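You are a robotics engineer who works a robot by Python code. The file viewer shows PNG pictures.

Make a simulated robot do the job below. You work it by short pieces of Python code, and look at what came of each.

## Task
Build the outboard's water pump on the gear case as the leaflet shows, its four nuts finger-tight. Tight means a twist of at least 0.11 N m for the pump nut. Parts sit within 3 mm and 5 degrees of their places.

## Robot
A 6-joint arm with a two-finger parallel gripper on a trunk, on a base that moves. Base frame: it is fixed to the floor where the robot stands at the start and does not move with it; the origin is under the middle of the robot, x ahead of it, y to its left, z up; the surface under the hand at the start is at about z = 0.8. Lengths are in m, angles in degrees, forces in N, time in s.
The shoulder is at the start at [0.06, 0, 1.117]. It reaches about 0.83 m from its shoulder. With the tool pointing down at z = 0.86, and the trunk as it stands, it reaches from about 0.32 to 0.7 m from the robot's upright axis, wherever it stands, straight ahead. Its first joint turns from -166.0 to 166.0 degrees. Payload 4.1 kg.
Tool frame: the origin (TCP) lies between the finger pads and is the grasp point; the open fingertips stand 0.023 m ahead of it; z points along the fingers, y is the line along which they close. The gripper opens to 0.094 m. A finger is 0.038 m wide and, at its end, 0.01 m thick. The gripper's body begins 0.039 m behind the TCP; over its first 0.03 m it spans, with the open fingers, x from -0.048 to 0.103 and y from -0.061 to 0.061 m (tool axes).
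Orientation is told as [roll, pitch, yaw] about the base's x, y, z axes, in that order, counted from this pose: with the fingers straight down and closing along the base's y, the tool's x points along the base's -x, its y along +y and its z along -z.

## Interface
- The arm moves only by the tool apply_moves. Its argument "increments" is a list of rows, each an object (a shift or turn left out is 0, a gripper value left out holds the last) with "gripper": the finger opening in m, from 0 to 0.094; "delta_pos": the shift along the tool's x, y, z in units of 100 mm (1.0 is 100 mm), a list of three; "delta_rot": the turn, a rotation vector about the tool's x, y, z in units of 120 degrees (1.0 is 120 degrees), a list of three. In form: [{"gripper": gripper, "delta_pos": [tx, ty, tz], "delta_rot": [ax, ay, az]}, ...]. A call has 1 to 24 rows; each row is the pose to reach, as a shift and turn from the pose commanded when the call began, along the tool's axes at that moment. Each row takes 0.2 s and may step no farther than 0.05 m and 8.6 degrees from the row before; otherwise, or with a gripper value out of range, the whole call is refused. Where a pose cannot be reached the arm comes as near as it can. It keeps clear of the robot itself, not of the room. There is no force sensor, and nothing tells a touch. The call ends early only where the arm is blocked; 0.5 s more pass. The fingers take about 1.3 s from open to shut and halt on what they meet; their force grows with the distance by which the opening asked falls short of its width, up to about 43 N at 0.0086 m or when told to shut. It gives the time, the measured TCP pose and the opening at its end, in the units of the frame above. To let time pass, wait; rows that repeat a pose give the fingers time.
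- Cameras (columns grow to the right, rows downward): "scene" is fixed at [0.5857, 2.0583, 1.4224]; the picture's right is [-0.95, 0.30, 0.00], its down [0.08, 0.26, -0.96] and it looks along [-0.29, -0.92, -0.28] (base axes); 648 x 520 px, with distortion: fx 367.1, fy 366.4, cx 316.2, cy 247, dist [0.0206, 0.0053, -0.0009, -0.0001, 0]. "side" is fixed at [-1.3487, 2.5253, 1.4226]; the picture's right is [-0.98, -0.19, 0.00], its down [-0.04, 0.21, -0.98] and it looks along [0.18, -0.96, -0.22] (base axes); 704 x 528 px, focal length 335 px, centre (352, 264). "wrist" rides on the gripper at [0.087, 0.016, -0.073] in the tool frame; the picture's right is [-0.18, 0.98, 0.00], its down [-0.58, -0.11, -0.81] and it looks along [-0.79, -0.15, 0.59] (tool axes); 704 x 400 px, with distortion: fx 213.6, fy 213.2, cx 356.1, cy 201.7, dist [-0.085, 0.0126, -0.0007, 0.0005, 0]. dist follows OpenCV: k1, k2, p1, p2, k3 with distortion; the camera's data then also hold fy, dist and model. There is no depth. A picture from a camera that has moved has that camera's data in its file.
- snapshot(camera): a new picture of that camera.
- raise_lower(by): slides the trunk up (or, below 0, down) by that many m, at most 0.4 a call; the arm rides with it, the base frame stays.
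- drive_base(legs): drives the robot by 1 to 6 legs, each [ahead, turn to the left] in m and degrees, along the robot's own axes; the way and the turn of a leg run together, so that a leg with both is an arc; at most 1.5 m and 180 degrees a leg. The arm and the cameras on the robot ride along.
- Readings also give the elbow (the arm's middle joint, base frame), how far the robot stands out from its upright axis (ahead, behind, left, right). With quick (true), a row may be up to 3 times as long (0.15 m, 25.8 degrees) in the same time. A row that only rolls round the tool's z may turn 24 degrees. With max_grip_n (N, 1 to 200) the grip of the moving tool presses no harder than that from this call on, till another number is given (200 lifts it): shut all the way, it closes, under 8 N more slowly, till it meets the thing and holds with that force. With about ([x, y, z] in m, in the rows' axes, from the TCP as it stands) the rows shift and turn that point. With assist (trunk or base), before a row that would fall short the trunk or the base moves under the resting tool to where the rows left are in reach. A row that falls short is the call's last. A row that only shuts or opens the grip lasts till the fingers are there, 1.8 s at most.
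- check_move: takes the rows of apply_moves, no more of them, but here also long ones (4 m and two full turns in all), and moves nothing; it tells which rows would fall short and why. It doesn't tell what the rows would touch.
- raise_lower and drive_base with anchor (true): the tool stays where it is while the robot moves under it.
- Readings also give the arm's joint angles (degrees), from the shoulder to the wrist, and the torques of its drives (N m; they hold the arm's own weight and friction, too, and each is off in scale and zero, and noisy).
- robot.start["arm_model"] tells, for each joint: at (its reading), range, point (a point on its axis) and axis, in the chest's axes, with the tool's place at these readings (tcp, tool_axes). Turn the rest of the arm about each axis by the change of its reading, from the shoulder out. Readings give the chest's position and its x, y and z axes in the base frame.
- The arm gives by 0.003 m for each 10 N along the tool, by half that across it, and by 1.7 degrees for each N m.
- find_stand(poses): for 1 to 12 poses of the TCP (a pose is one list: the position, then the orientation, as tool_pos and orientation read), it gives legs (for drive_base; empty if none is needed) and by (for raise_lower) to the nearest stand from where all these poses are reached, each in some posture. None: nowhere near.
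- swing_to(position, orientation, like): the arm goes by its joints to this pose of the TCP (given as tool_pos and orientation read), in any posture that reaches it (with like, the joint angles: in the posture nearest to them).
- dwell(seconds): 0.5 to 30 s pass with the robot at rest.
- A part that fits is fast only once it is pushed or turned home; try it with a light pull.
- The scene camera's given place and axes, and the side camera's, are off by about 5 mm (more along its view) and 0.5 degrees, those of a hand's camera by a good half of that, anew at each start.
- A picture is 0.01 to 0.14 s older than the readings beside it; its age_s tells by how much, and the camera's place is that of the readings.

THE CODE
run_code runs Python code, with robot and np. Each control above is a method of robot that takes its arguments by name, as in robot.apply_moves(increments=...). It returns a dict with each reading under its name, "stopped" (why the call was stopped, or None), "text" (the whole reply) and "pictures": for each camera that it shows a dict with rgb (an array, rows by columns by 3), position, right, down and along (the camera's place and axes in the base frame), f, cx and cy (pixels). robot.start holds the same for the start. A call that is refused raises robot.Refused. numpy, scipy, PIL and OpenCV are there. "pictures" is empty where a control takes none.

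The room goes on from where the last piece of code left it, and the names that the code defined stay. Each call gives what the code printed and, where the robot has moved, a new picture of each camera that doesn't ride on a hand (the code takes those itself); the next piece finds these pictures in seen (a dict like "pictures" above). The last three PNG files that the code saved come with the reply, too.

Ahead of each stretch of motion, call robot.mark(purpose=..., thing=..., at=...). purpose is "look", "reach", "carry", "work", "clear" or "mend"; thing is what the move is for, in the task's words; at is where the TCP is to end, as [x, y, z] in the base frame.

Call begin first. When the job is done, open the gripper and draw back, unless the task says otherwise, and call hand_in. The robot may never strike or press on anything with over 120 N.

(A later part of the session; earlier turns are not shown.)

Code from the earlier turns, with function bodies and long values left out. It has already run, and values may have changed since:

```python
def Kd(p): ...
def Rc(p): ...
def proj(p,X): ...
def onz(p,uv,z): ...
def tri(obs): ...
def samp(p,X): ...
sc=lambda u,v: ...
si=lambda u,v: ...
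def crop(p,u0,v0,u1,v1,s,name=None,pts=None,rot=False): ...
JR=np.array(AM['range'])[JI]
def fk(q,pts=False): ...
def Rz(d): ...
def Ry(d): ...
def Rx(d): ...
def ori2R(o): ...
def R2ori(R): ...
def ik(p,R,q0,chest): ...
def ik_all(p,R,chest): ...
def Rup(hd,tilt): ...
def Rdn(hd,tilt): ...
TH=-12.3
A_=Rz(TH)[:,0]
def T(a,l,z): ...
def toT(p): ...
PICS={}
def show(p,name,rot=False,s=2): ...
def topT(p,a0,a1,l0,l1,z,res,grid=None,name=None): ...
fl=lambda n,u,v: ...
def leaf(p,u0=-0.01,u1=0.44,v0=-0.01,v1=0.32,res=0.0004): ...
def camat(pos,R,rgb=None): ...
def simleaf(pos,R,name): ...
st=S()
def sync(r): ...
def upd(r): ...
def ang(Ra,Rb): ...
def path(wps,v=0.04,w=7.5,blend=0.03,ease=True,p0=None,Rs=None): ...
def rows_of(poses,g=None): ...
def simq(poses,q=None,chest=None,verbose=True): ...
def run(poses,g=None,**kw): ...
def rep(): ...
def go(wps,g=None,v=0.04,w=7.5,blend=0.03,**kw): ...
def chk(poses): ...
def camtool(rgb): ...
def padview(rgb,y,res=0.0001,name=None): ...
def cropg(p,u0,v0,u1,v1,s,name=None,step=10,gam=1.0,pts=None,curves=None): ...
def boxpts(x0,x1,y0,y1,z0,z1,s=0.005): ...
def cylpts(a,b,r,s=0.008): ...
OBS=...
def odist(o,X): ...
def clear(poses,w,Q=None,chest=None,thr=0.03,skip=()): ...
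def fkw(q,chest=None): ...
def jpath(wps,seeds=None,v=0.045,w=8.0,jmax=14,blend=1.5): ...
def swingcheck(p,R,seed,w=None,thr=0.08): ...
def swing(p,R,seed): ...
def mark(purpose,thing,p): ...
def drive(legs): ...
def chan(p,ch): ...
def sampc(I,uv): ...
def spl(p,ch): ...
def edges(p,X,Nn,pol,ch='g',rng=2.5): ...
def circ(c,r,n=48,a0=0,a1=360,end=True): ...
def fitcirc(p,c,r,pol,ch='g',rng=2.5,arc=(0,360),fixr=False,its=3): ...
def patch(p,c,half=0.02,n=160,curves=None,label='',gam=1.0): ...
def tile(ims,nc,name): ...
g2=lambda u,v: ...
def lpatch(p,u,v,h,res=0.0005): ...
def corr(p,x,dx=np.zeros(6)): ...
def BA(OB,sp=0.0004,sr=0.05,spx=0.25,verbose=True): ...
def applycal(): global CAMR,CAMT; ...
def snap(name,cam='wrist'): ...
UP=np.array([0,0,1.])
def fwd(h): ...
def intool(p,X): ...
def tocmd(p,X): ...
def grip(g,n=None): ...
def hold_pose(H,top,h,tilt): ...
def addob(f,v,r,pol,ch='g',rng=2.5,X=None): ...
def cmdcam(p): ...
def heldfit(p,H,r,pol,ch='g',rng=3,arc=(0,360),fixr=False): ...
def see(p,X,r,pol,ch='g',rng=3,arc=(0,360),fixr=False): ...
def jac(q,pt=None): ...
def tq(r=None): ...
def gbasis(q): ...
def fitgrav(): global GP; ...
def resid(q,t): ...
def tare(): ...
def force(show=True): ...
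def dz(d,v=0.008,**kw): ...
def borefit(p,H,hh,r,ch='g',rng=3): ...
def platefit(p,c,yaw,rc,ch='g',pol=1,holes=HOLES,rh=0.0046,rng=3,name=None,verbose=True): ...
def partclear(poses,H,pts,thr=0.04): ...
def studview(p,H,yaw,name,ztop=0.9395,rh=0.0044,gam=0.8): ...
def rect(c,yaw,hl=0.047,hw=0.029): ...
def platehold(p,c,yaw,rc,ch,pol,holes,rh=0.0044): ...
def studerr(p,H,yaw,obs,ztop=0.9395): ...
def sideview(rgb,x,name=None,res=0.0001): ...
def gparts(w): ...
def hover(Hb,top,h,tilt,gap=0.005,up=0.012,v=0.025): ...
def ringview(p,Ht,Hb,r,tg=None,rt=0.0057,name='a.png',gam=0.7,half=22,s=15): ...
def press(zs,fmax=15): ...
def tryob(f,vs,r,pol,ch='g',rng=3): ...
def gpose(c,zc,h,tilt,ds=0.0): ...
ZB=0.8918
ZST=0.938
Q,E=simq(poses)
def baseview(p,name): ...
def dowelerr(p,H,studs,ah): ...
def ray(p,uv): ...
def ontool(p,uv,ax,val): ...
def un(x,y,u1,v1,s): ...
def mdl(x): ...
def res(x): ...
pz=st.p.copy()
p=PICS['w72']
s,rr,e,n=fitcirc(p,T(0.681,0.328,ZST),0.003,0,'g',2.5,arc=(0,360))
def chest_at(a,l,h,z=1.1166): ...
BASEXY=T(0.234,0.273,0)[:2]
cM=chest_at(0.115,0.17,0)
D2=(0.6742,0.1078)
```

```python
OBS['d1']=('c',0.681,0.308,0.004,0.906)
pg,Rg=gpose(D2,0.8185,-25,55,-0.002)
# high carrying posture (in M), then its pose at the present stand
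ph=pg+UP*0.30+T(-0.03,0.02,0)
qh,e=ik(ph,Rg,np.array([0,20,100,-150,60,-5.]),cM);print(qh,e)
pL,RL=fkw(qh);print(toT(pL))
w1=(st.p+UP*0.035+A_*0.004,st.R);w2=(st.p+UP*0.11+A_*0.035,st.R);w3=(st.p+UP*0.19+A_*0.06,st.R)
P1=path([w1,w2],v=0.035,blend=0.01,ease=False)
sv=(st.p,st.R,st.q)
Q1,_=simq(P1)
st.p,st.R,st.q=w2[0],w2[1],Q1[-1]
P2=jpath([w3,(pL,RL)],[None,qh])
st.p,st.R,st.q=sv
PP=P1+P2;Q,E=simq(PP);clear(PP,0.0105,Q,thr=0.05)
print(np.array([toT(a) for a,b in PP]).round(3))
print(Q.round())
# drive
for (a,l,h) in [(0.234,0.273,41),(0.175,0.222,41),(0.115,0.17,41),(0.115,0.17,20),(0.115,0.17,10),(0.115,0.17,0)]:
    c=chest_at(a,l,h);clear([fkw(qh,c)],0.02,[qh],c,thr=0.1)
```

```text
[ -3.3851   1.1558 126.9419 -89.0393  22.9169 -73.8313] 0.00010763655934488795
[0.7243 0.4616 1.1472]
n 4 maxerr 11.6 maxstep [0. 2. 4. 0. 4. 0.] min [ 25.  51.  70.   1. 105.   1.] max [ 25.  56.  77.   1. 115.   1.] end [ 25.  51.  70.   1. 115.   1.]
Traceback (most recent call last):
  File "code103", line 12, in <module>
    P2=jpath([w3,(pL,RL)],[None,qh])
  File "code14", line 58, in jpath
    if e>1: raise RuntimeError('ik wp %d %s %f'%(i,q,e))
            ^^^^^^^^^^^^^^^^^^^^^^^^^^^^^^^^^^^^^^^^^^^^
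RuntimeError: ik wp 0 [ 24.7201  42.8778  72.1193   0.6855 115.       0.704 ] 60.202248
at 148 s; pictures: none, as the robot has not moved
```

```python
st.p,st.R,st.q=sv
print(toT(st.p),st.q,JR)
class Sim:
    """plan from a supposed state"""
    def __init__(s,p=None,R=None,q=None,chest=None): s.n=(p,R,q,chest)
    def __enter__(s):
        s.o=(st.p,st.R,st.q,st.chest);v=[a if a is not None else b for a,b in zip(s.n,s.o)];st.p,st.R,st.q,st.chest=v
    def __exit__(s,*a): st.p,st.R,st.q,st.chest=s.o
w1=(st.p+UP*0.03+A_*0.004,st.R);w2=(st.p+UP*0.075+A_*0.025,Rup(TH+180,55));w3=(st.p+UP*0.19+A_*0.05,Rup(TH+180,32))
P1=path([w1,w2],v=0.03,blend=0.01,ease=False);Q1,_=simq(P1)
ph=pg+UP*0.29+T(0.0,0.02,0);Rh=Rup(TH-25,40)
qh,e=ik(ph,Rh,np.array([0,20,100,-150,60,-5.]),cM);print(qh,e)
pL,RL=fkw(qh);print(toT(pL))
with Sim(w2[0],w2[1],Q1[-1]): P2=jpath([w3,(pL,RL)],[None,qh])
PP=P1+P2;Q,E=simq(PP);clear(PP,0.0105,Q,thr=0.05)
print(np.c_[np.array([toT(a) for a,b in PP]).round(3),Q.round()])
for (a,l,h) in [(0.234,0.273,41),(0.175,0.222,41),(0.115,0.17,41),(0.115,0.17,20),(0.115,0.17,10),(0.115,0.17,0)]:
    c=chest_at(a,l,h);clear([fkw(qh,c)],0.02,[qh],c,thr=0.1)
```

```text
[0.6868 0.3087 0.9355] [ 24.7  59.4  76.2   0.8 102.5   0.4] [[-164.  164.]
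 [ -84.  118.]
 [   2.  147.]
 [-164.  164.]
 [-115.  115.]
 [-172.  172.]]
n 3 maxerr 0.0 maxstep [0. 2. 3. 0. 3. 0.] min [ 25.  53.  72.   1. 105.   1.] max [ 25.  56.  77.   1. 110.   1.] end [ 25.  53.  72.   1. 110.   1.]
[  -0.939     8.6101  113.2592  -39.1633   26.4358 -123.4671] 0.00014493147894939306
[0.7514 0.4745 1.1372]
n 30 maxerr 0.0 maxstep [1. 6. 3. 2. 4. 6.] min [  -1.    9.   72.  -39.   26. -123.] max [ 25.  56. 113.   1. 110.   1.] end [  -1.    9.  113.  -39.   26. -123.]
clear: fing-FL -0.6@0, fing-FR 0.7@0, fing-shaft 11.8@0, fing-d1 28.0@0, fing-rod 34.8@0, cam-shaft 36.3@0, body-rod 37.6@0, fing-base 42.2@0
[[   0.691    0.309    0.962   25.      56.      77.       1.     105.       1.   ]
 [   0.701    0.309    0.986   25.      54.      75.       1.     107.       1.   ]
 [   0.712    0.309    1.011   25.      53.      72.       1.     110.       1.   ]
 [   0.718    0.309    1.03    25.      50.      73.       1.     109.       1.   ]
 [   0.728    0.309    1.068   25.      44.      73.       0.     106.       1.   ]
 [   0.734    0.31     1.098   24.      39.      74.      -0.     104.      -1.   ]
 [   0.738    0.312    1.115   24.      35.      75.      -1.     101.      -4.   ]
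 [   0.74     0.315    1.12    23.      33.      77.      -3.      97.      -9.   ]
 [   0.743    0.319    1.117   21.      32.      79.      -5.      93.     -15.   ]
 [   0.745    0.323    1.115   20.      31.      80.      -7.      90.     -21.   ]
 [   0.748    0.327    1.113   19.      29.      82.      -8.      86.     -27.   ]
 [   0.75     0.332    1.112   18.      28.      84.     -10.      83.     -32.   ]
 [   0.753    0.336    1.111   17.      27.      86.     -12.      79.     -38.   ]
 [   0.755    0.341    1.111   16.      26.      88.     -14.      76.     -44.   ]
 [   0.758    0.347    1.111   14.      25.      89.     -15.      72.     -49.   ]
 [   0.76     0.353    1.111   13.      23.      91.     -17.      69.     -54.   ]
 [   0.762    0.359    1.112   12.      22.      93.     -19.      66.     -60.   ]
 [   0.764    0.366    1.113   11.      21.      95.     -21.      63.     -65.   ]
 [   0.766    0.373    1.114   10.      20.      96.     -22.      59.     -70.   ]
 [   0.767    0.38     1.116    9.      19.      98.     -24.      56.     -75.   ]
 [   0.768    0.389    1.118    8.      18.     100.     -26.      53.     -81.   ]
 [   0.768    0.397    1.12     7.      17.     101.     -27.      50.     -86.   ]
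 [   0.768    0.406    1.122    6.      16.     103.     -29.      47.     -91.   ]
 [   0.768    0.416    1.124    5.      15.     104.     -30.      43.     -96.   ]
 [   0.766    0.426    1.126    4.      13.     106.     -32.      40.    -101.   ]
 [   0.764    0.436    1.129    3.      12.     108.     -34.      37.    -106.   ]
 [   0.762    0.447    1.131    2.      11.     109.     -35.      34.    -111.   ]
 [   0.758    0.458    1.134    1.      10.     111.     -37.      31.    -116.   ]
 [   0.754    0.469    1.136   -0.       9.     112.     -38.      28.    -121.   ]
 [   0.751    0.474    1.137   -1.       9.     113.     -39.      26.    -123.   ]]
clear: 
clear: 
clear: 
clear: fing-shaft 44.2@0, body-shaft 95.0@0
clear: fing-shaft 75.0@0, body-shaft 89.8@0
clear:
at 148 s; pictures: none, as the robot has not moved
```

```python
qh=np.array([0,20,112,-150,32,-5.])
pL,RL=fkw(qh);print(toT(pL),toT(fkw(qh,cM)[0]),toT(fkw(qh,cM)[1][:,2]))
w1=(st.p+UP*0.018+A_*0.004,st.R)
P1=path([w1,(st.p+UP*0.04+A_*0.01,st.R),w2],v=0.022,blend=0.005,ease=False);Q1,_=simq(P1)
with Sim(w2[0],w2[1],Q1[-1]): P2=jpath([w3,(pL,RL)],[None,qh])
PP=P1+P2;Q,E=simq(PP);clear(PP,0.0105,Q,thr=0.05)
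print(np.c_[np.array([toT(a) for a,b in PP]).round(3),Q.round()][::2])
for (a,l,h) in [(0.234,0.273,41),(0.175,0.222,41),(0.115,0.17,41),(0.115,0.17,20),(0.115,0.17,10),(0.115,0.17,0)]:
    c=chest_at(a,l,h);clear([fkw(qh,c)],0.02,[qh],c,thr=0.1)
chk(PP)
```

```text
[0.8353 0.5086 1.159 ] [0.7593 0.1252 1.1591] [ 0.9372 -0.2651 -0.2265]
n 4 maxerr 0.0 maxstep [0. 2. 2. 0. 2. 0.] min [ 25.  53.  72.   1. 104.   1.] max [ 25.  57.  76.   1. 110.   1.] end [ 25.  53.  72.   1. 110.   1.]
n 32 maxerr 0.0 maxstep [1. 6. 2. 7. 3. 0.] min [  -0.   20.   72. -150.   32.   -5.] max [ 25.  57. 112.   1. 110.   1.] end [  -0.   20.  112. -150.   32.   -5.]
clear: fing-FL -0.6@0, fing-FR 0.7@0, fing-shaft 12.3@0, fing-d1 21.1@0, fing-rod 28.6@0, body-rod 32.4@0, fing-base 35.3@0, cam-shaft 35.6@0
[[   0.691    0.309    0.955   25.      57.      76.       1.     104.       1.   ]
 [   0.704    0.309    0.992   25.      54.      74.       1.     108.       1.   ]
 [   0.718    0.309    1.029   25.      50.      73.       1.     109.       1.   ]
 [   0.734    0.306    1.095   24.      39.      74.      -1.     104.       1.   ]
 [   0.741    0.29     1.117   23.      34.      76.     -10.      98.       0.   ]
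 [   0.752    0.268    1.116   21.      33.      80.     -24.      92.      -0.   ]
 [   0.769    0.252    1.122   19.      32.      83.     -37.      85.      -1.   ]
 [   0.79     0.246    1.135   16.      30.      86.     -50.      79.      -1.   ]
 [   0.813    0.251    1.151   14.      29.      90.     -63.      73.      -2.   ]
 [   0.835    0.267    1.166   12.      28.      93.     -75.      67.      -2.   ]
 [   0.854    0.293    1.179   10.      26.      96.     -88.      62.      -3.   ]
 [   0.868    0.329    1.188    8.      25.      99.    -100.      56.      -3.   ]
 [   0.874    0.37     1.192    6.      24.     102.    -112.      50.      -4.   ]
 [   0.872    0.415    1.189    4.      23.     105.    -123.      45.      -4.   ]
 [   0.861    0.459    1.179    2.      22.     108.    -135.      39.      -4.   ]
 [   0.841    0.499    1.164    0.      20.     111.    -147.      33.      -5.   ]]
clear: 
clear: 
clear: 
clear: body-shaft 55.3@0, fing-shaft 89.5@0, arm-shaft 94.0@0
clear: body-shaft 81.3@0, arm-shaft 91.7@0
clear: 
every row is in reach
at 148 s; pictures: scene, side
```

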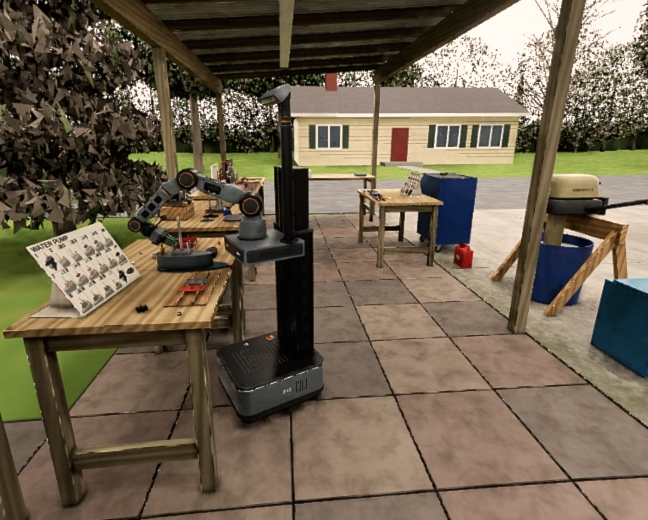

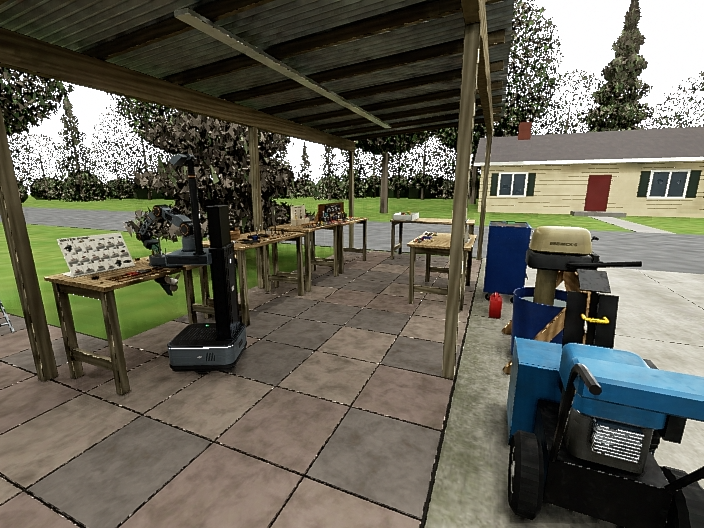

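```python
mark('clear','brass dowel',PP[7][0])
run(PP[:8]);p=snap('w73')
mark('reach','second brass dowel',pg)
run(PP[8:],g=0.022)
r=robot.dwell if False else None
x,y=BASEXY;h0=st.chest[1]-TH;print(h0)
cur=toT(st.chest[0]-Rz(st.chest[1])@(Rz(-cM[1])@(cM[0]-T(0.115,0.17,0))))
d=np.array([0.234-0.115,0.273-0.17]);hd=np.degrees(np.arctan2(d[1],d[0]))
drive([[0,float(hd-h0)],[-float(np.linalg.norm(d)),0],[0,-float(hd)]])
show(p,'a.png');p=snap('w74');show(p,'b.png')
```

```text
t 150.3 T [0.7388 0.2999 1.1135] err mm [1.3 0.3 1.5] rot [-0.07  0.01 -0.05] w 0.0107 q [ 23.7  36.4  74.2  -4.9 101.4   0.5] tq [-0.86, -16.07, 0.35, -7.18, -0.03, 0.73, 0.06] cz 1.1166
t 155.5 T [0.8332 0.5083 1.16  ] err mm [-2.  -0.3  1. ] rot [0.09 0.09 0.04] w 0.0216 q [   0.1   20.   112.2 -150.7   32.    -4.4] tq [-1.08, -13.99, 0.35, -8.04, -0.03, 1.02, 0.02] cz 1.1166
25.367623607034275
base [0.119  0.1737] -0.6999999999999993 None
t 159.8 T [0.7561 0.1175 1.1587] err mm [0. 0. 0.] rot [0. 0. 0.] w 0.0216 q [   0.1   20.1  112.1 -150.7   32.1   -4.3] tq [-0.23, -12.97, 0.44, -8.07, -0.12, 1.07, 0.09] cz 1.1185
at 160 s; pictures: scene, side, a.png, b.png
```

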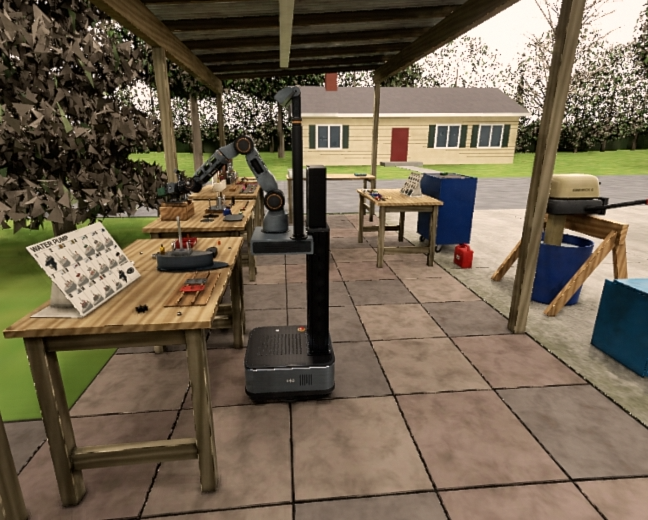

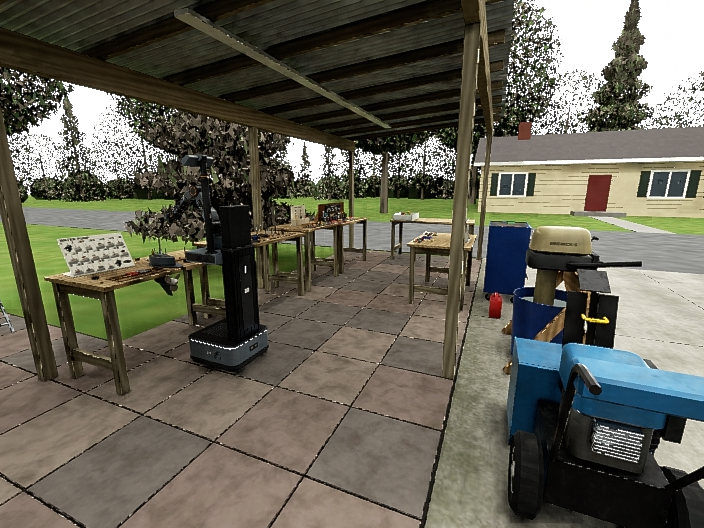

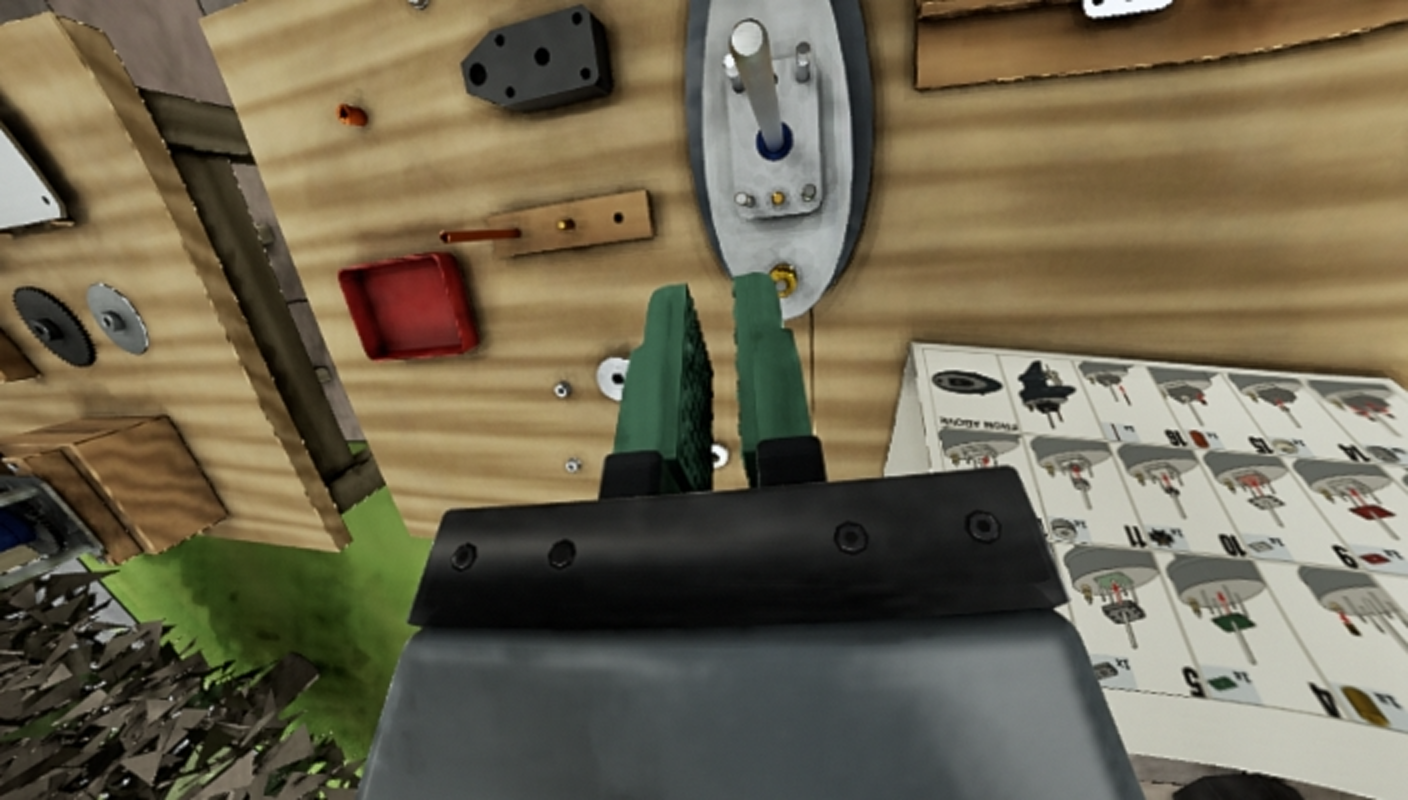

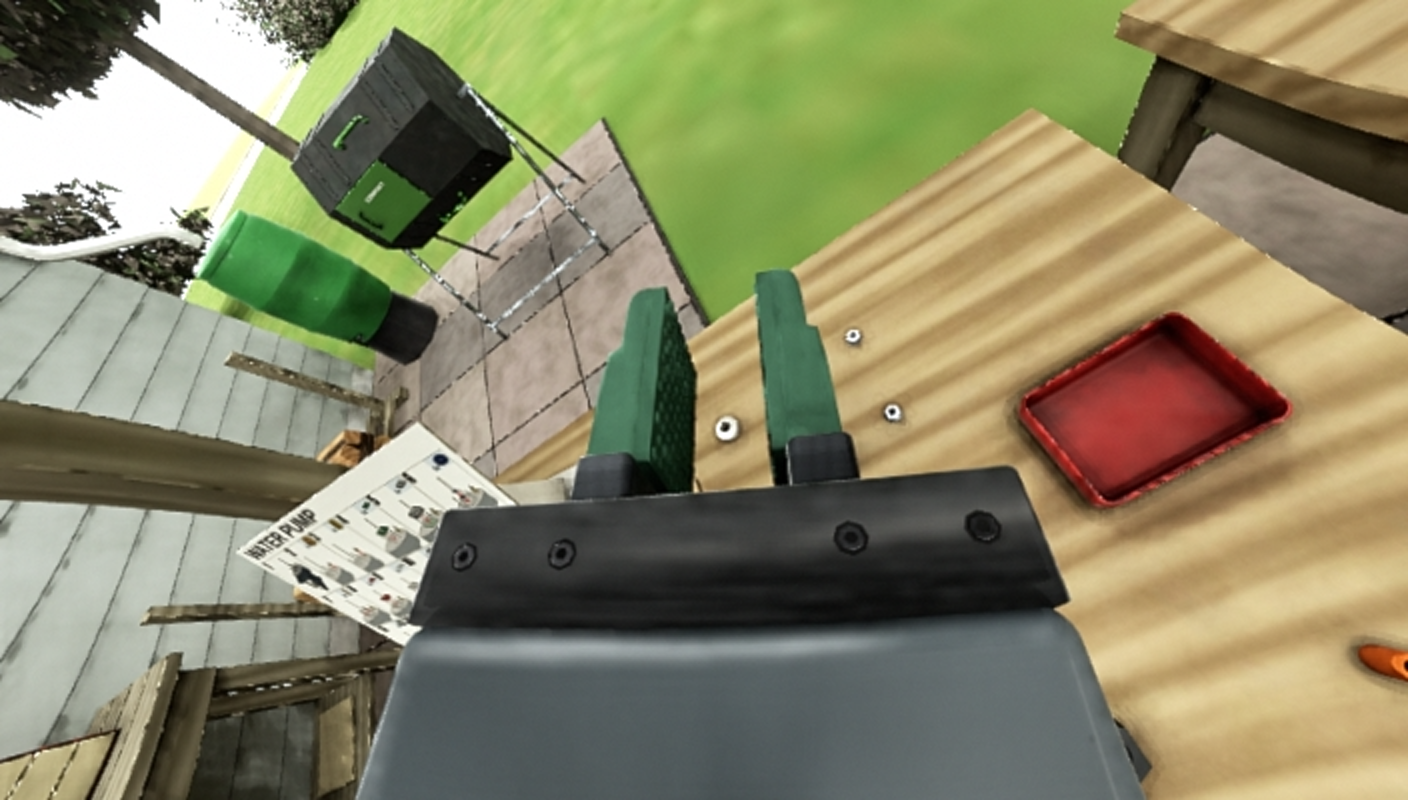

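```python
pg,Rg=gpose(D2,0.8198,-25,60,-0.002)
PP=jpath([(pg+UP*0.08,Rg),(pg+UP*0.022,Rg)],[[0,45,118,-150,48,-5],None]);Q,E=simq(PP);clear(PP,0.022,Q);print(len(PP))
run(PP);p=snap('w75');show(p,'a.png')
d=see(p,T(*D2,0.827),0.0033,0,'g',3)
cropg(p,320,150,400,230,10,'b.png',curves=[circ(T(*D2,0.827),0.004)[0]])
```

```text
n 8 maxerr 0.0 maxstep [0. 6. 2. 1. 3. 2.] min [  -1.   22.  113. -152.   34.   -8.] max [  -0.   51.  122. -150.   53.   -5.] end [  -1.   51.  121. -152.   53.   -5.]
clear: fing-d2 14.2@7, body-hous 24.6@7, fing-tube 28.2@7
8
t 161.8 T [0.6669 0.1109 0.8701] err mm [ 0.3 -0.4  0.3] rot [-0.18 -0.24  0.3 ] w 0.0216 q [  -1.3   51.2  120.5 -152.3   52.9   -4.5] tq [-0.15, -15.43, 0.44, -3.34, -0.02, 0.97, 0.08] cz 1.1185
seen [0.6756 0.1081 0.827 ] r 3.25 e 0.23 48 cmd [0.6744 0.1086 0.827 ]
at 162 s; pictures: scene, side, a.png, b.png
```

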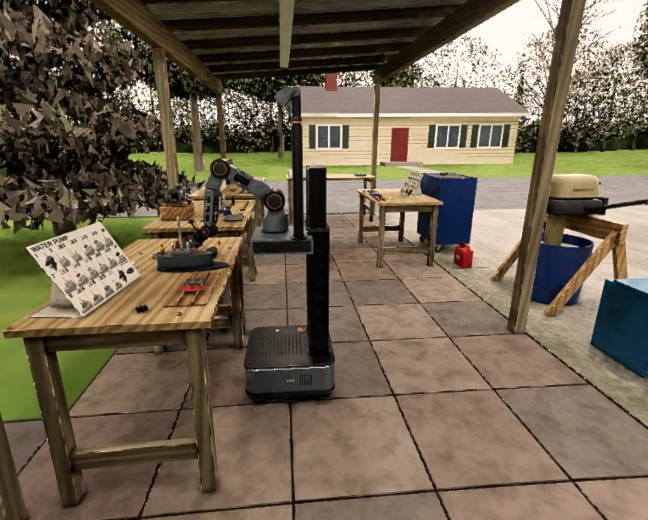

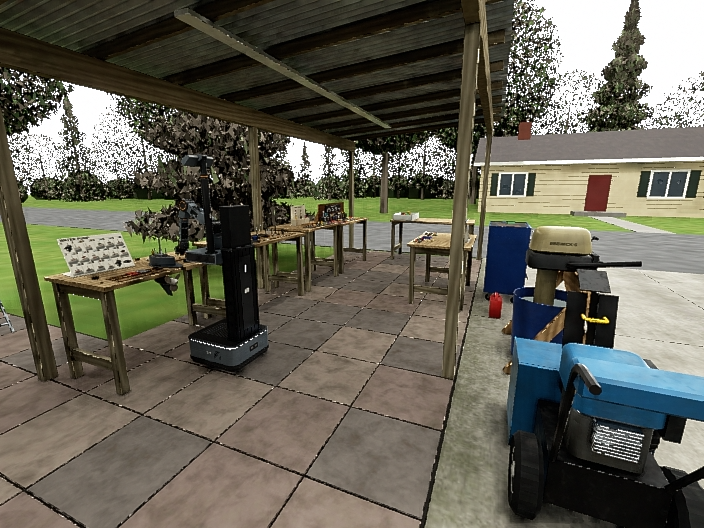

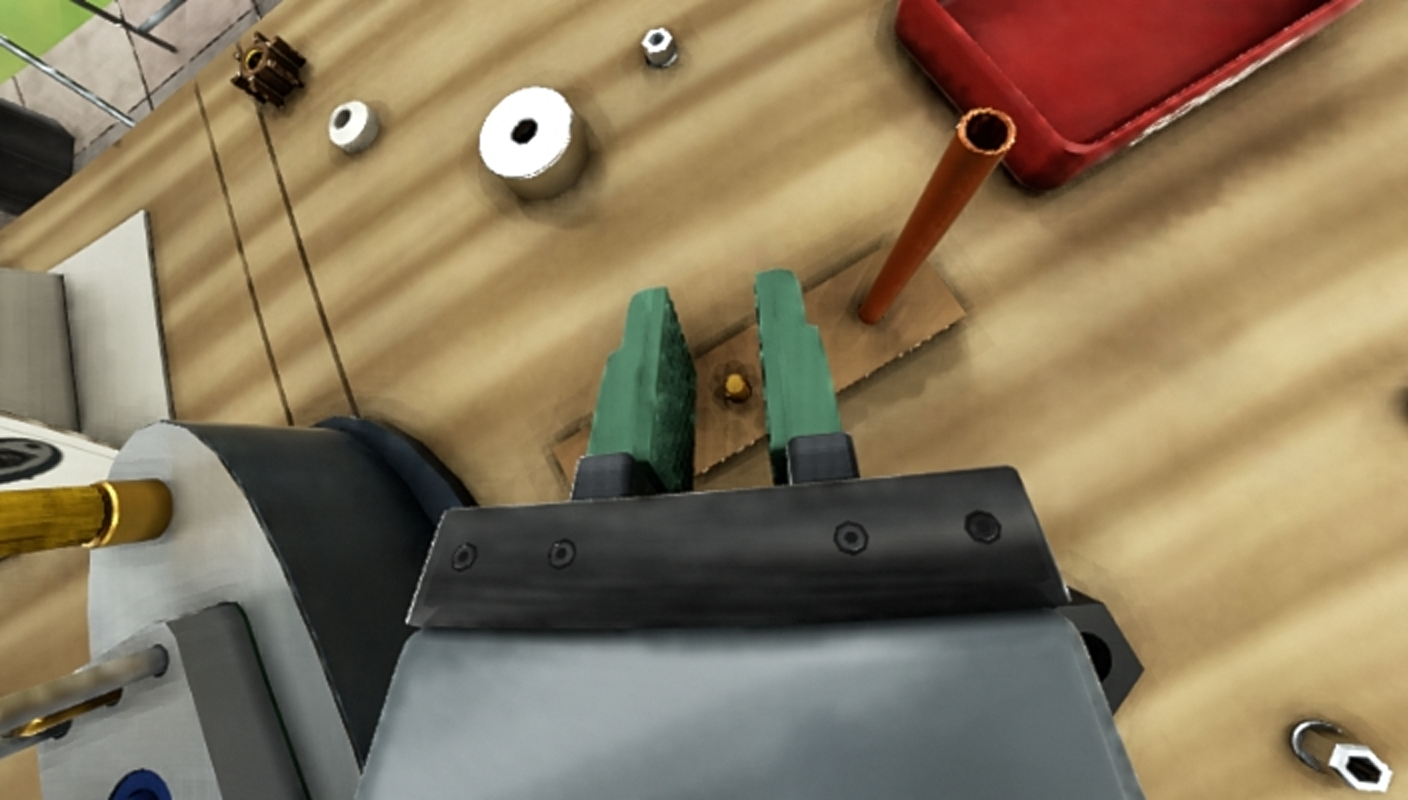

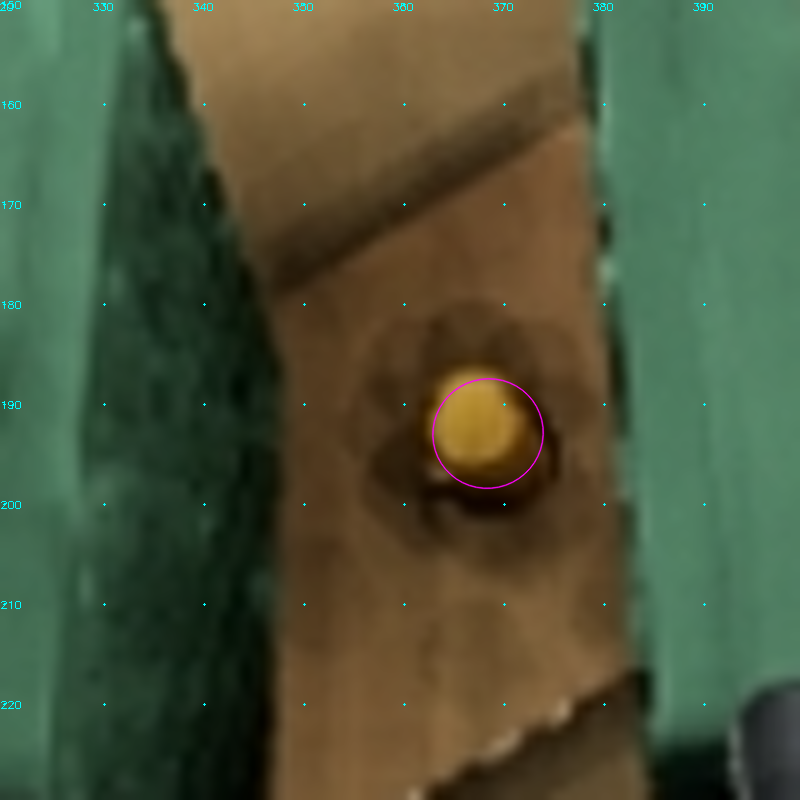

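```python
p=PICS['w75']
cropg(p,0,300,120,400,9,'a.png',gam=0.7,curves=[circ(T(0.681,0.308,0.904),0.004)[0],circ(T(0.681,0.308,ZB),0.0044)[0],circ(T(0.681,0.288,ZB),0.0044)[0]])
dd=toT(d);pg,Rg=gpose((dd[0]-0.0005,dd[1]),0.8198,-25,60,-0.002)
go([(pg,Rg)],v=0.012);p=snap('w76')
d=see(p,T(*D2,0.827),0.0033,0,'g',3);HD2=st.R.T@(d-st.p);print(HD2*1000)
force()
```

```text
t 162.6 T [0.6672 0.1121 0.8451] err mm [ 0.9 -0.  -2.7] rot [-0.18 -0.24  0.3 ] w 0.0216 q [  -1.4   55.4  118.2 -152.8   54.6   -3.3] tq [-0.64, -15.88, 0.31, -3.16, 0.03, 1.08, 0.08] cz 1.1185
seen [0.6742 0.1079 0.827 ] r 3.19 e 0.32 48 cmd [0.674  0.1084 0.829 ]
[-11.9985   0.145   16.8067]
   force on tool (a,l,z) [ 0.4 -1.1 -0.9] res [-0.57 -0.23 -0.07 -0.12  0.07  0.05]
at 163 s; pictures: scene, side, a.png
```

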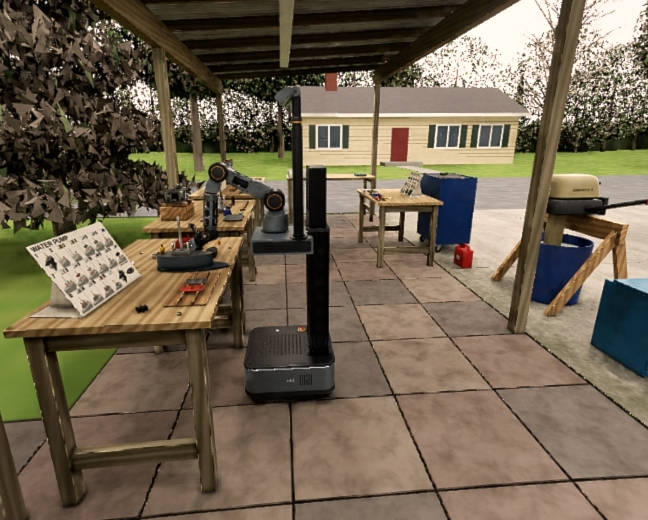

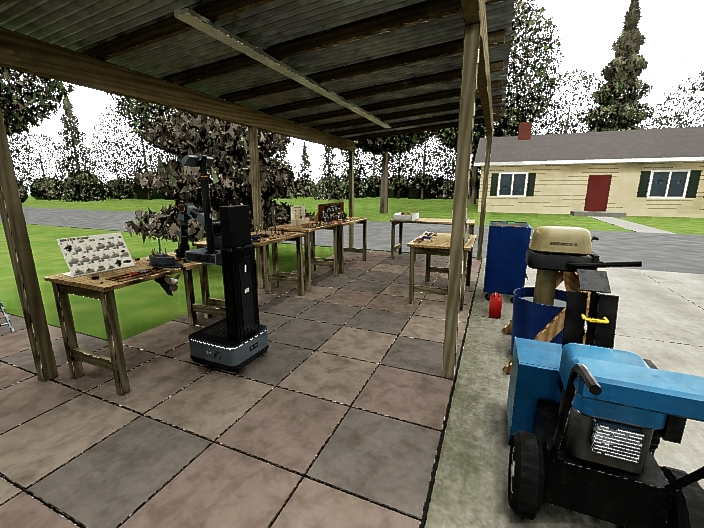

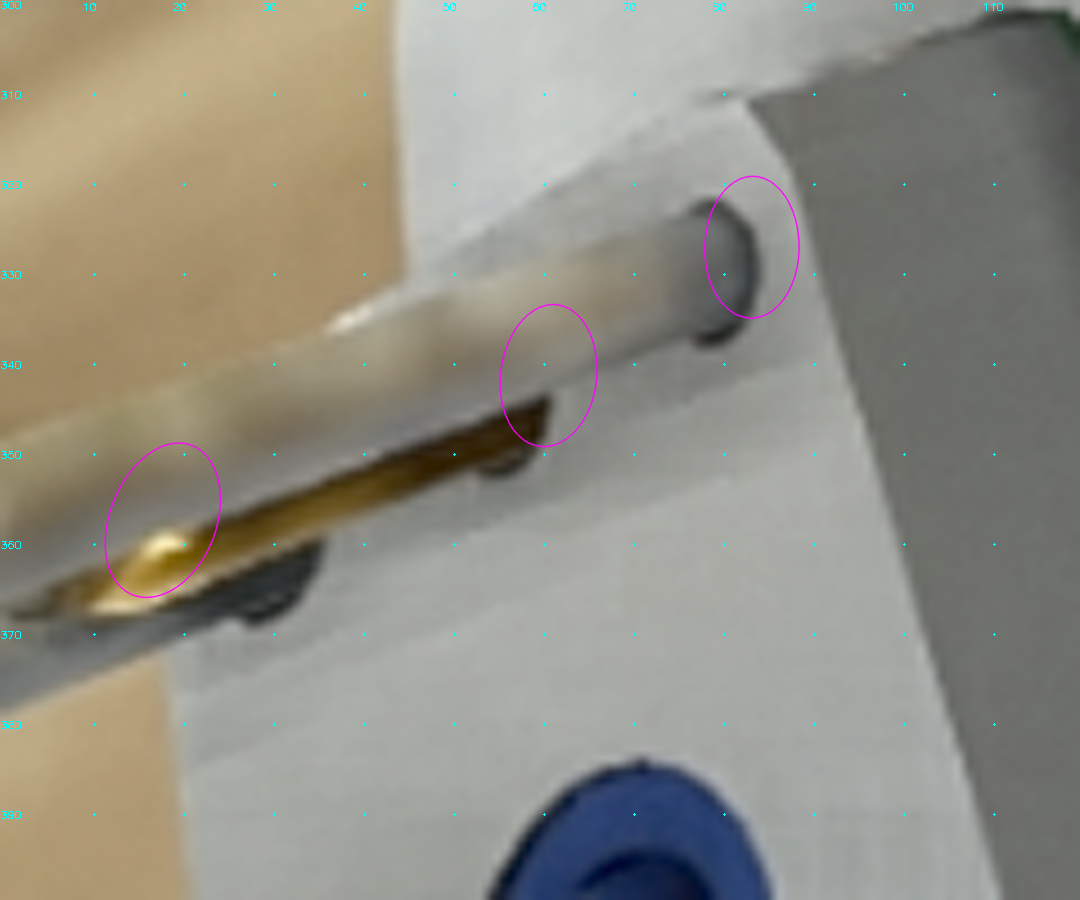

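```python
grip(0.0,15);p=snap('w77')
HD2[1]=0
HD2=st.R.T@(T(0.674,0.1084,0.8282)-st.p);HD2[1]=0;print(HD2*1000)
p2,R2=hold_pose(HD2,T(0.6083,0.308,ZB+0.028+0.005),0,60)
wps=[(st.p+UP*0.03,st.R),(st.p+UP*0.11+T(-0.02,0.02,0),Rup(TH-20,60)),(p2+UP*0.05+T(-0.005,-0.04,0),Rup(TH-3,60)),(p2+UP*0.045,R2),(p2+UP*0.015,R2),(p2,R2)]
PP=path(wps,v=0.028,blend=0.012);Q,E=simq(PP);clear(PP,0.008,Q,skip=('d2',))
dp=cylpts(np.zeros(3),-UP*0.028,0.004,0.002);partclear(PP[2:],HD2,dp)
cropg(p,320,150,400,230,10,'b.png',curves=[circ(p['mp']+p['mR']@HD2,0.004)[0]])
```

```text
t 164.2 T [0.6672 0.1123 0.8449] err mm [ 0.9  0.2 -2.9] rot [-0.18 -0.24  0.3 ] w 0.0066 q [  -1.5   55.4  118.2 -152.8   54.6   -3.3] tq [-0.63, -15.23, 0.52, -3.08, 0.06, 1.02, 0.07] cz 1.1185
[-12.6609   0.      17.1797]
n 14 maxerr 0.0 maxstep [4. 5. 3. 2. 4. 3.] min [ -27.   23.  120. -153.   45.  -11.] max [  -1.   53.  141. -147.   53.   -4.] end [ -27.   34.  136. -150.   51.   -6.]
clear: fing-NR 1.3@13, fing-NL 1.3@13, fing-shaft 11.2@11, body-hous 16.2@0, fing-base 25.1@13
part: {'d2': (np.float64(35.8), 0), 'NR': (np.float64(6.6), 8), 'shaft': (np.float64(26.8), 10), 'NL': (np.float64(12.1), 10), 'case': (np.float64(22.3), 11), 'base': (np.float64(5.0), 11)}
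at 164 s; pictures: scene, side, b.png
```

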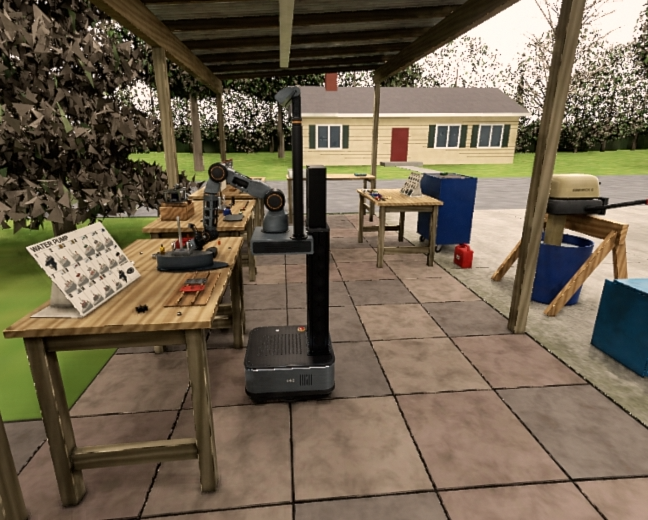

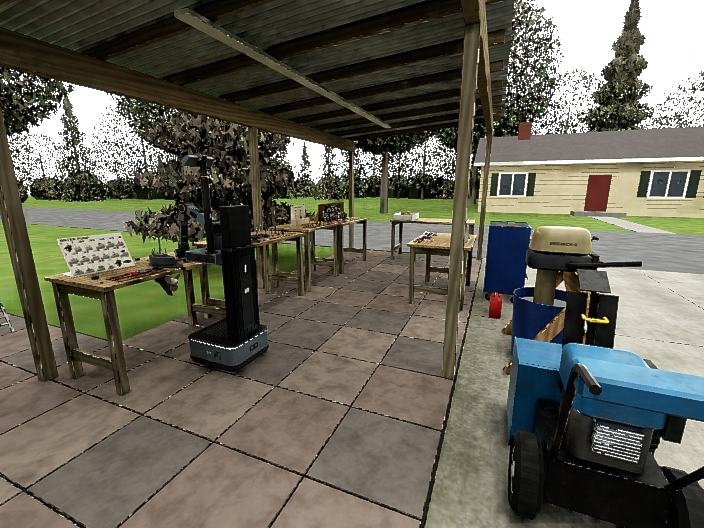

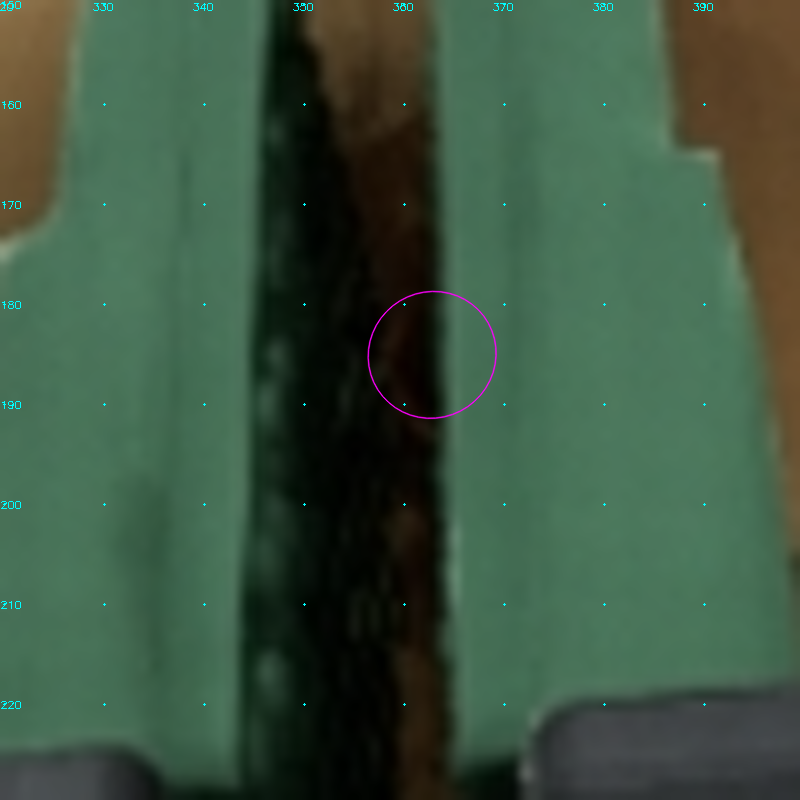

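```python
wps=[(st.p+UP*0.03,st.R),(st.p+UP*0.12+T(-0.02,0.02,0),Rup(TH-20,60)),(p2+UP*0.056+T(-0.008,-0.04,0),Rup(TH-3,60)),(p2+UP*0.052+T(-0.002,0,0),R2),(p2+UP*0.026,R2)]
PP=path([wps[0]],v=0.015,ease=False)+path(wps[1:],v=0.03,blend=0.012,p0=wps[0][0],Rs=wps[0][1]);Q,E=simq(PP);partclear(PP[2:],HD2,dp)
mark('carry','second brass dowel',p2-UP*0.013)
run(PP);p=snap('w78');show(p,'a.png')
cropg(p,300,130,430,230,9,'b.png',gam=0.6,curves=[circ(p['mp']+p['mR']@HD2,0.004)[0]]+[circ(T(0.609,l,ZST),0.003)[0] for l in (0.288,0.328)])
```

```text
n 15 maxerr 0.0 maxstep [4. 6. 3. 2. 2. 2.] min [ -28.   21.  119. -152.   44.  -12.] max [  -1.   53.  141. -147.   54.   -4.] end [ -27.   29.  137. -148.   47.   -9.]
part: {'table': (np.float64(31.2), 0), 'd2': (np.float64(0.2), 0), 'NR': (np.float64(12.1), 12), 'shaft': (np.float64(26.8), 12), 'NL': (np.float64(12.1), 12), 'base': (np.float64(31.0), 12)}
t 167.6 T [0.5996 0.3095 0.9676] err mm [-0.1  1.5 -2.8] rot [ 0.05 -0.22  0.17] w 0.0066 q [ -27.4   28.8  136.6 -148.4   47.5   -8.6] tq [-0.7, -12.47, 0.36, -4.06, -0.11, 1.03, 0.1] cz 1.1185
at 168 s; pictures: scene, side, a.png, b.png
```

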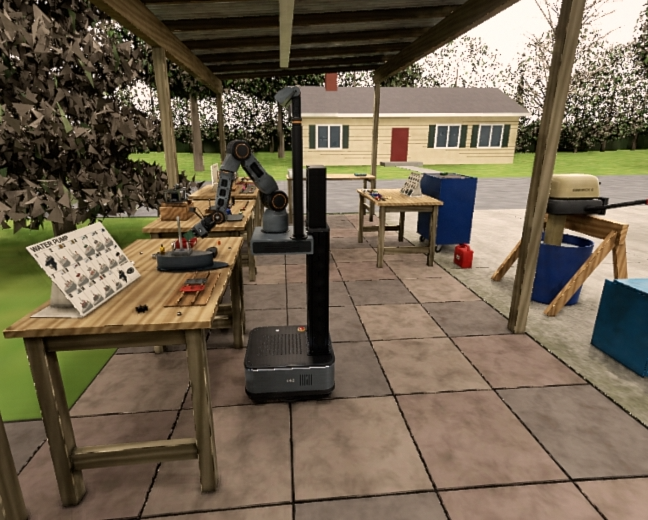

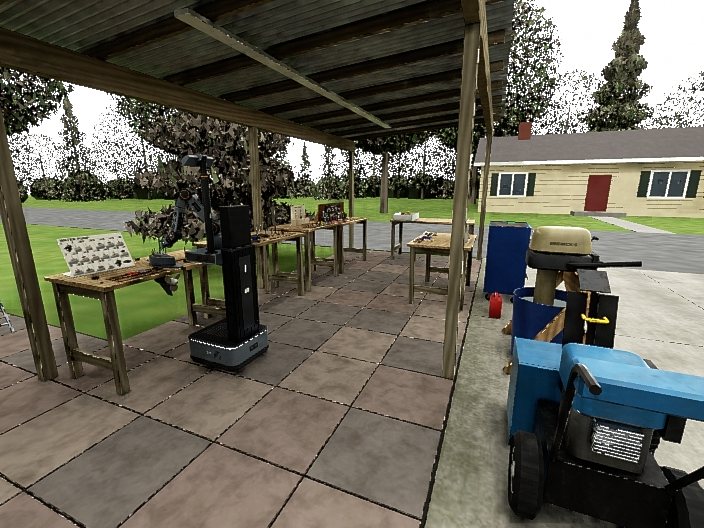

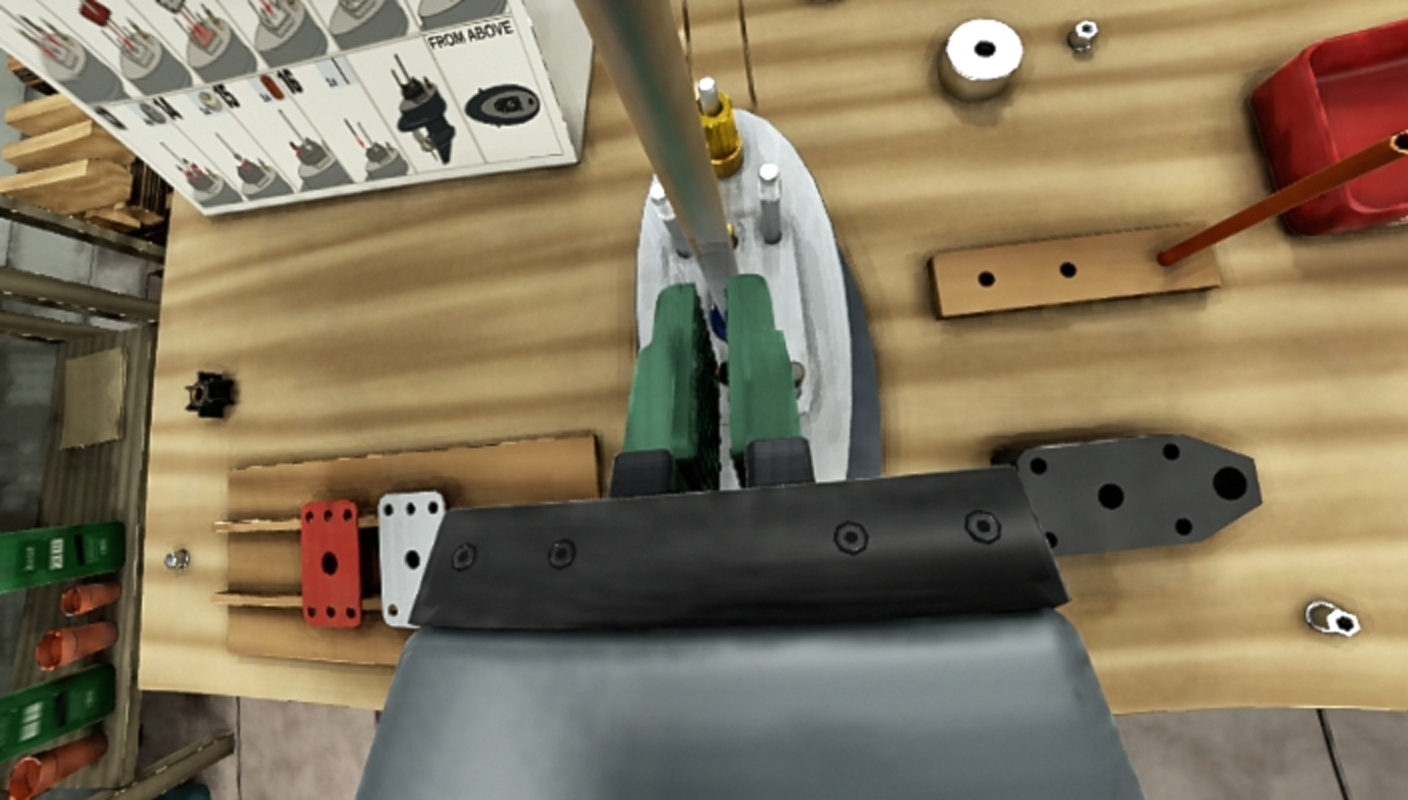

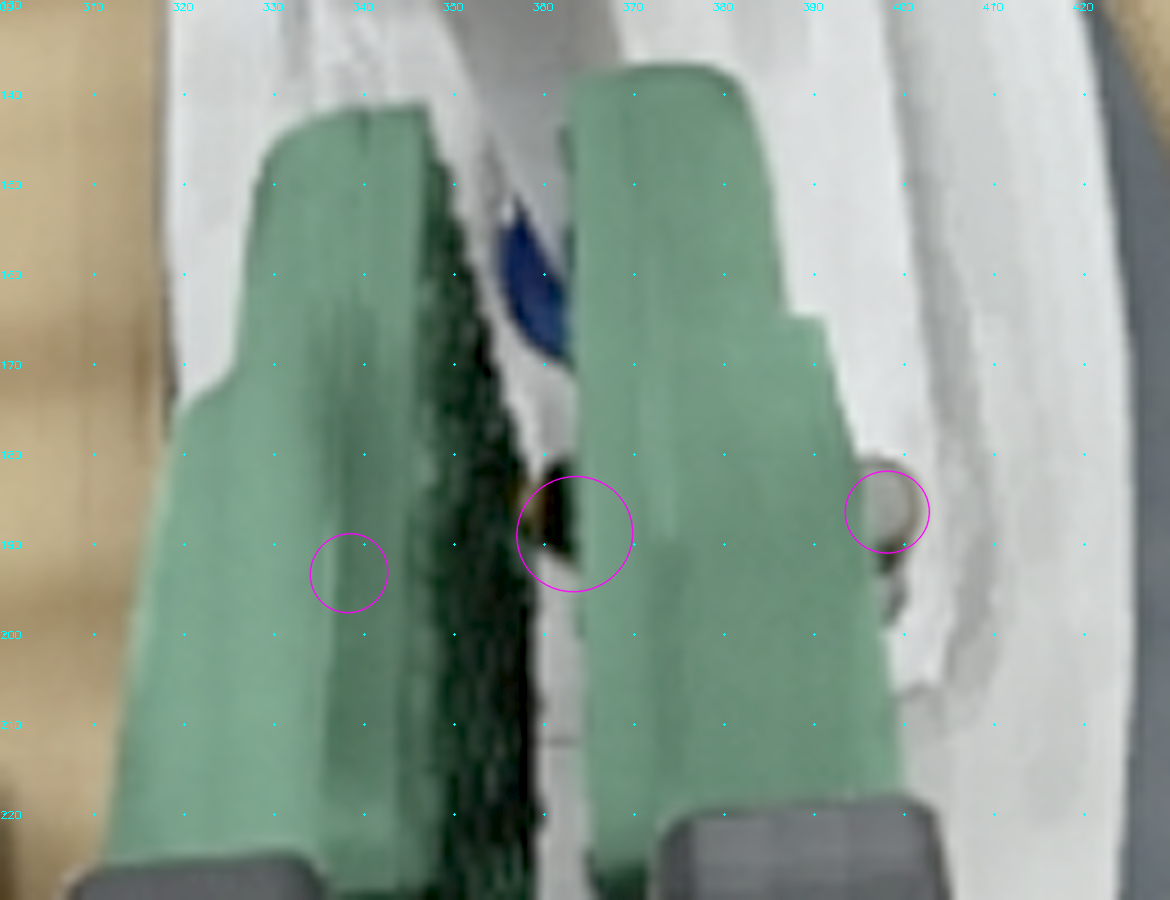

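```python
q=cmdcam(p);X=onz(q,(363.4,186.2),p['cp'][2]-0.0185);HD2=p['cR'].T@(X-p['cp']);print(HD2*1000)
HD2[1]=0
t=tocmd(p,onz(p,(396.5,186.0),ZST));print('NR cmd',toT(t),'dowel',toT(st.p+st.R@HD2))
e=dowelerr(p,HD2,[(0.681,0.288)],0.609)
```

```text
[-12.0612  -0.3858  16.1094]
NR cmd [0.6073 0.288  0.9406] dowel [0.6077 0.308  0.9519]
seen [0.6823 0.2893 0.938 ] r 3.13 e 0.09 43 cmd [0.6802 0.2881 0.9404]
hole - dowel [[0.5314 0.1307]]
at 168 s; pictures: none, as the robot has not moved
```

```python
go([(st.p-UP*0.0255-A_*0.0003,st.R)],v=0.008);tare();p=snap('w79')
e=dowelerr(p,HD2,[(0.609,0.288),(0.681,0.288)],0.609)
cropg(p,300,130,430,230,9,'b.png',gam=0.6,curves=[circ(T(0.609,l,ZST),0.003)[0] for l in (0.288,0.328)])
```

```text
t 169.0 T [0.6005 0.3065 0.9443] err mm [ 1.  -1.5 -0.6] rot [ 0.05 -0.22  0.17] w 0.0066 q [ -27.1   33.6  135.7 -150.6   50.8   -5.9] tq [-0.95, -12.19, 0.43, -3.48, -0.01, 1.12, 0.1] cz 1.1185
seen [0.6086 0.2872 0.938 ] r 3.42 e 0.23 24 cmd [0.6069 0.2895 0.9391]
seen [0.6808 0.2879 0.938 ] r 2.98 e 0.09 48 cmd [0.6791 0.2898 0.9388]
hole - dowel [[-0.4502  1.4764]
 [-0.2249  1.7634]]
at 169 s; pictures: scene, side, b.png
```

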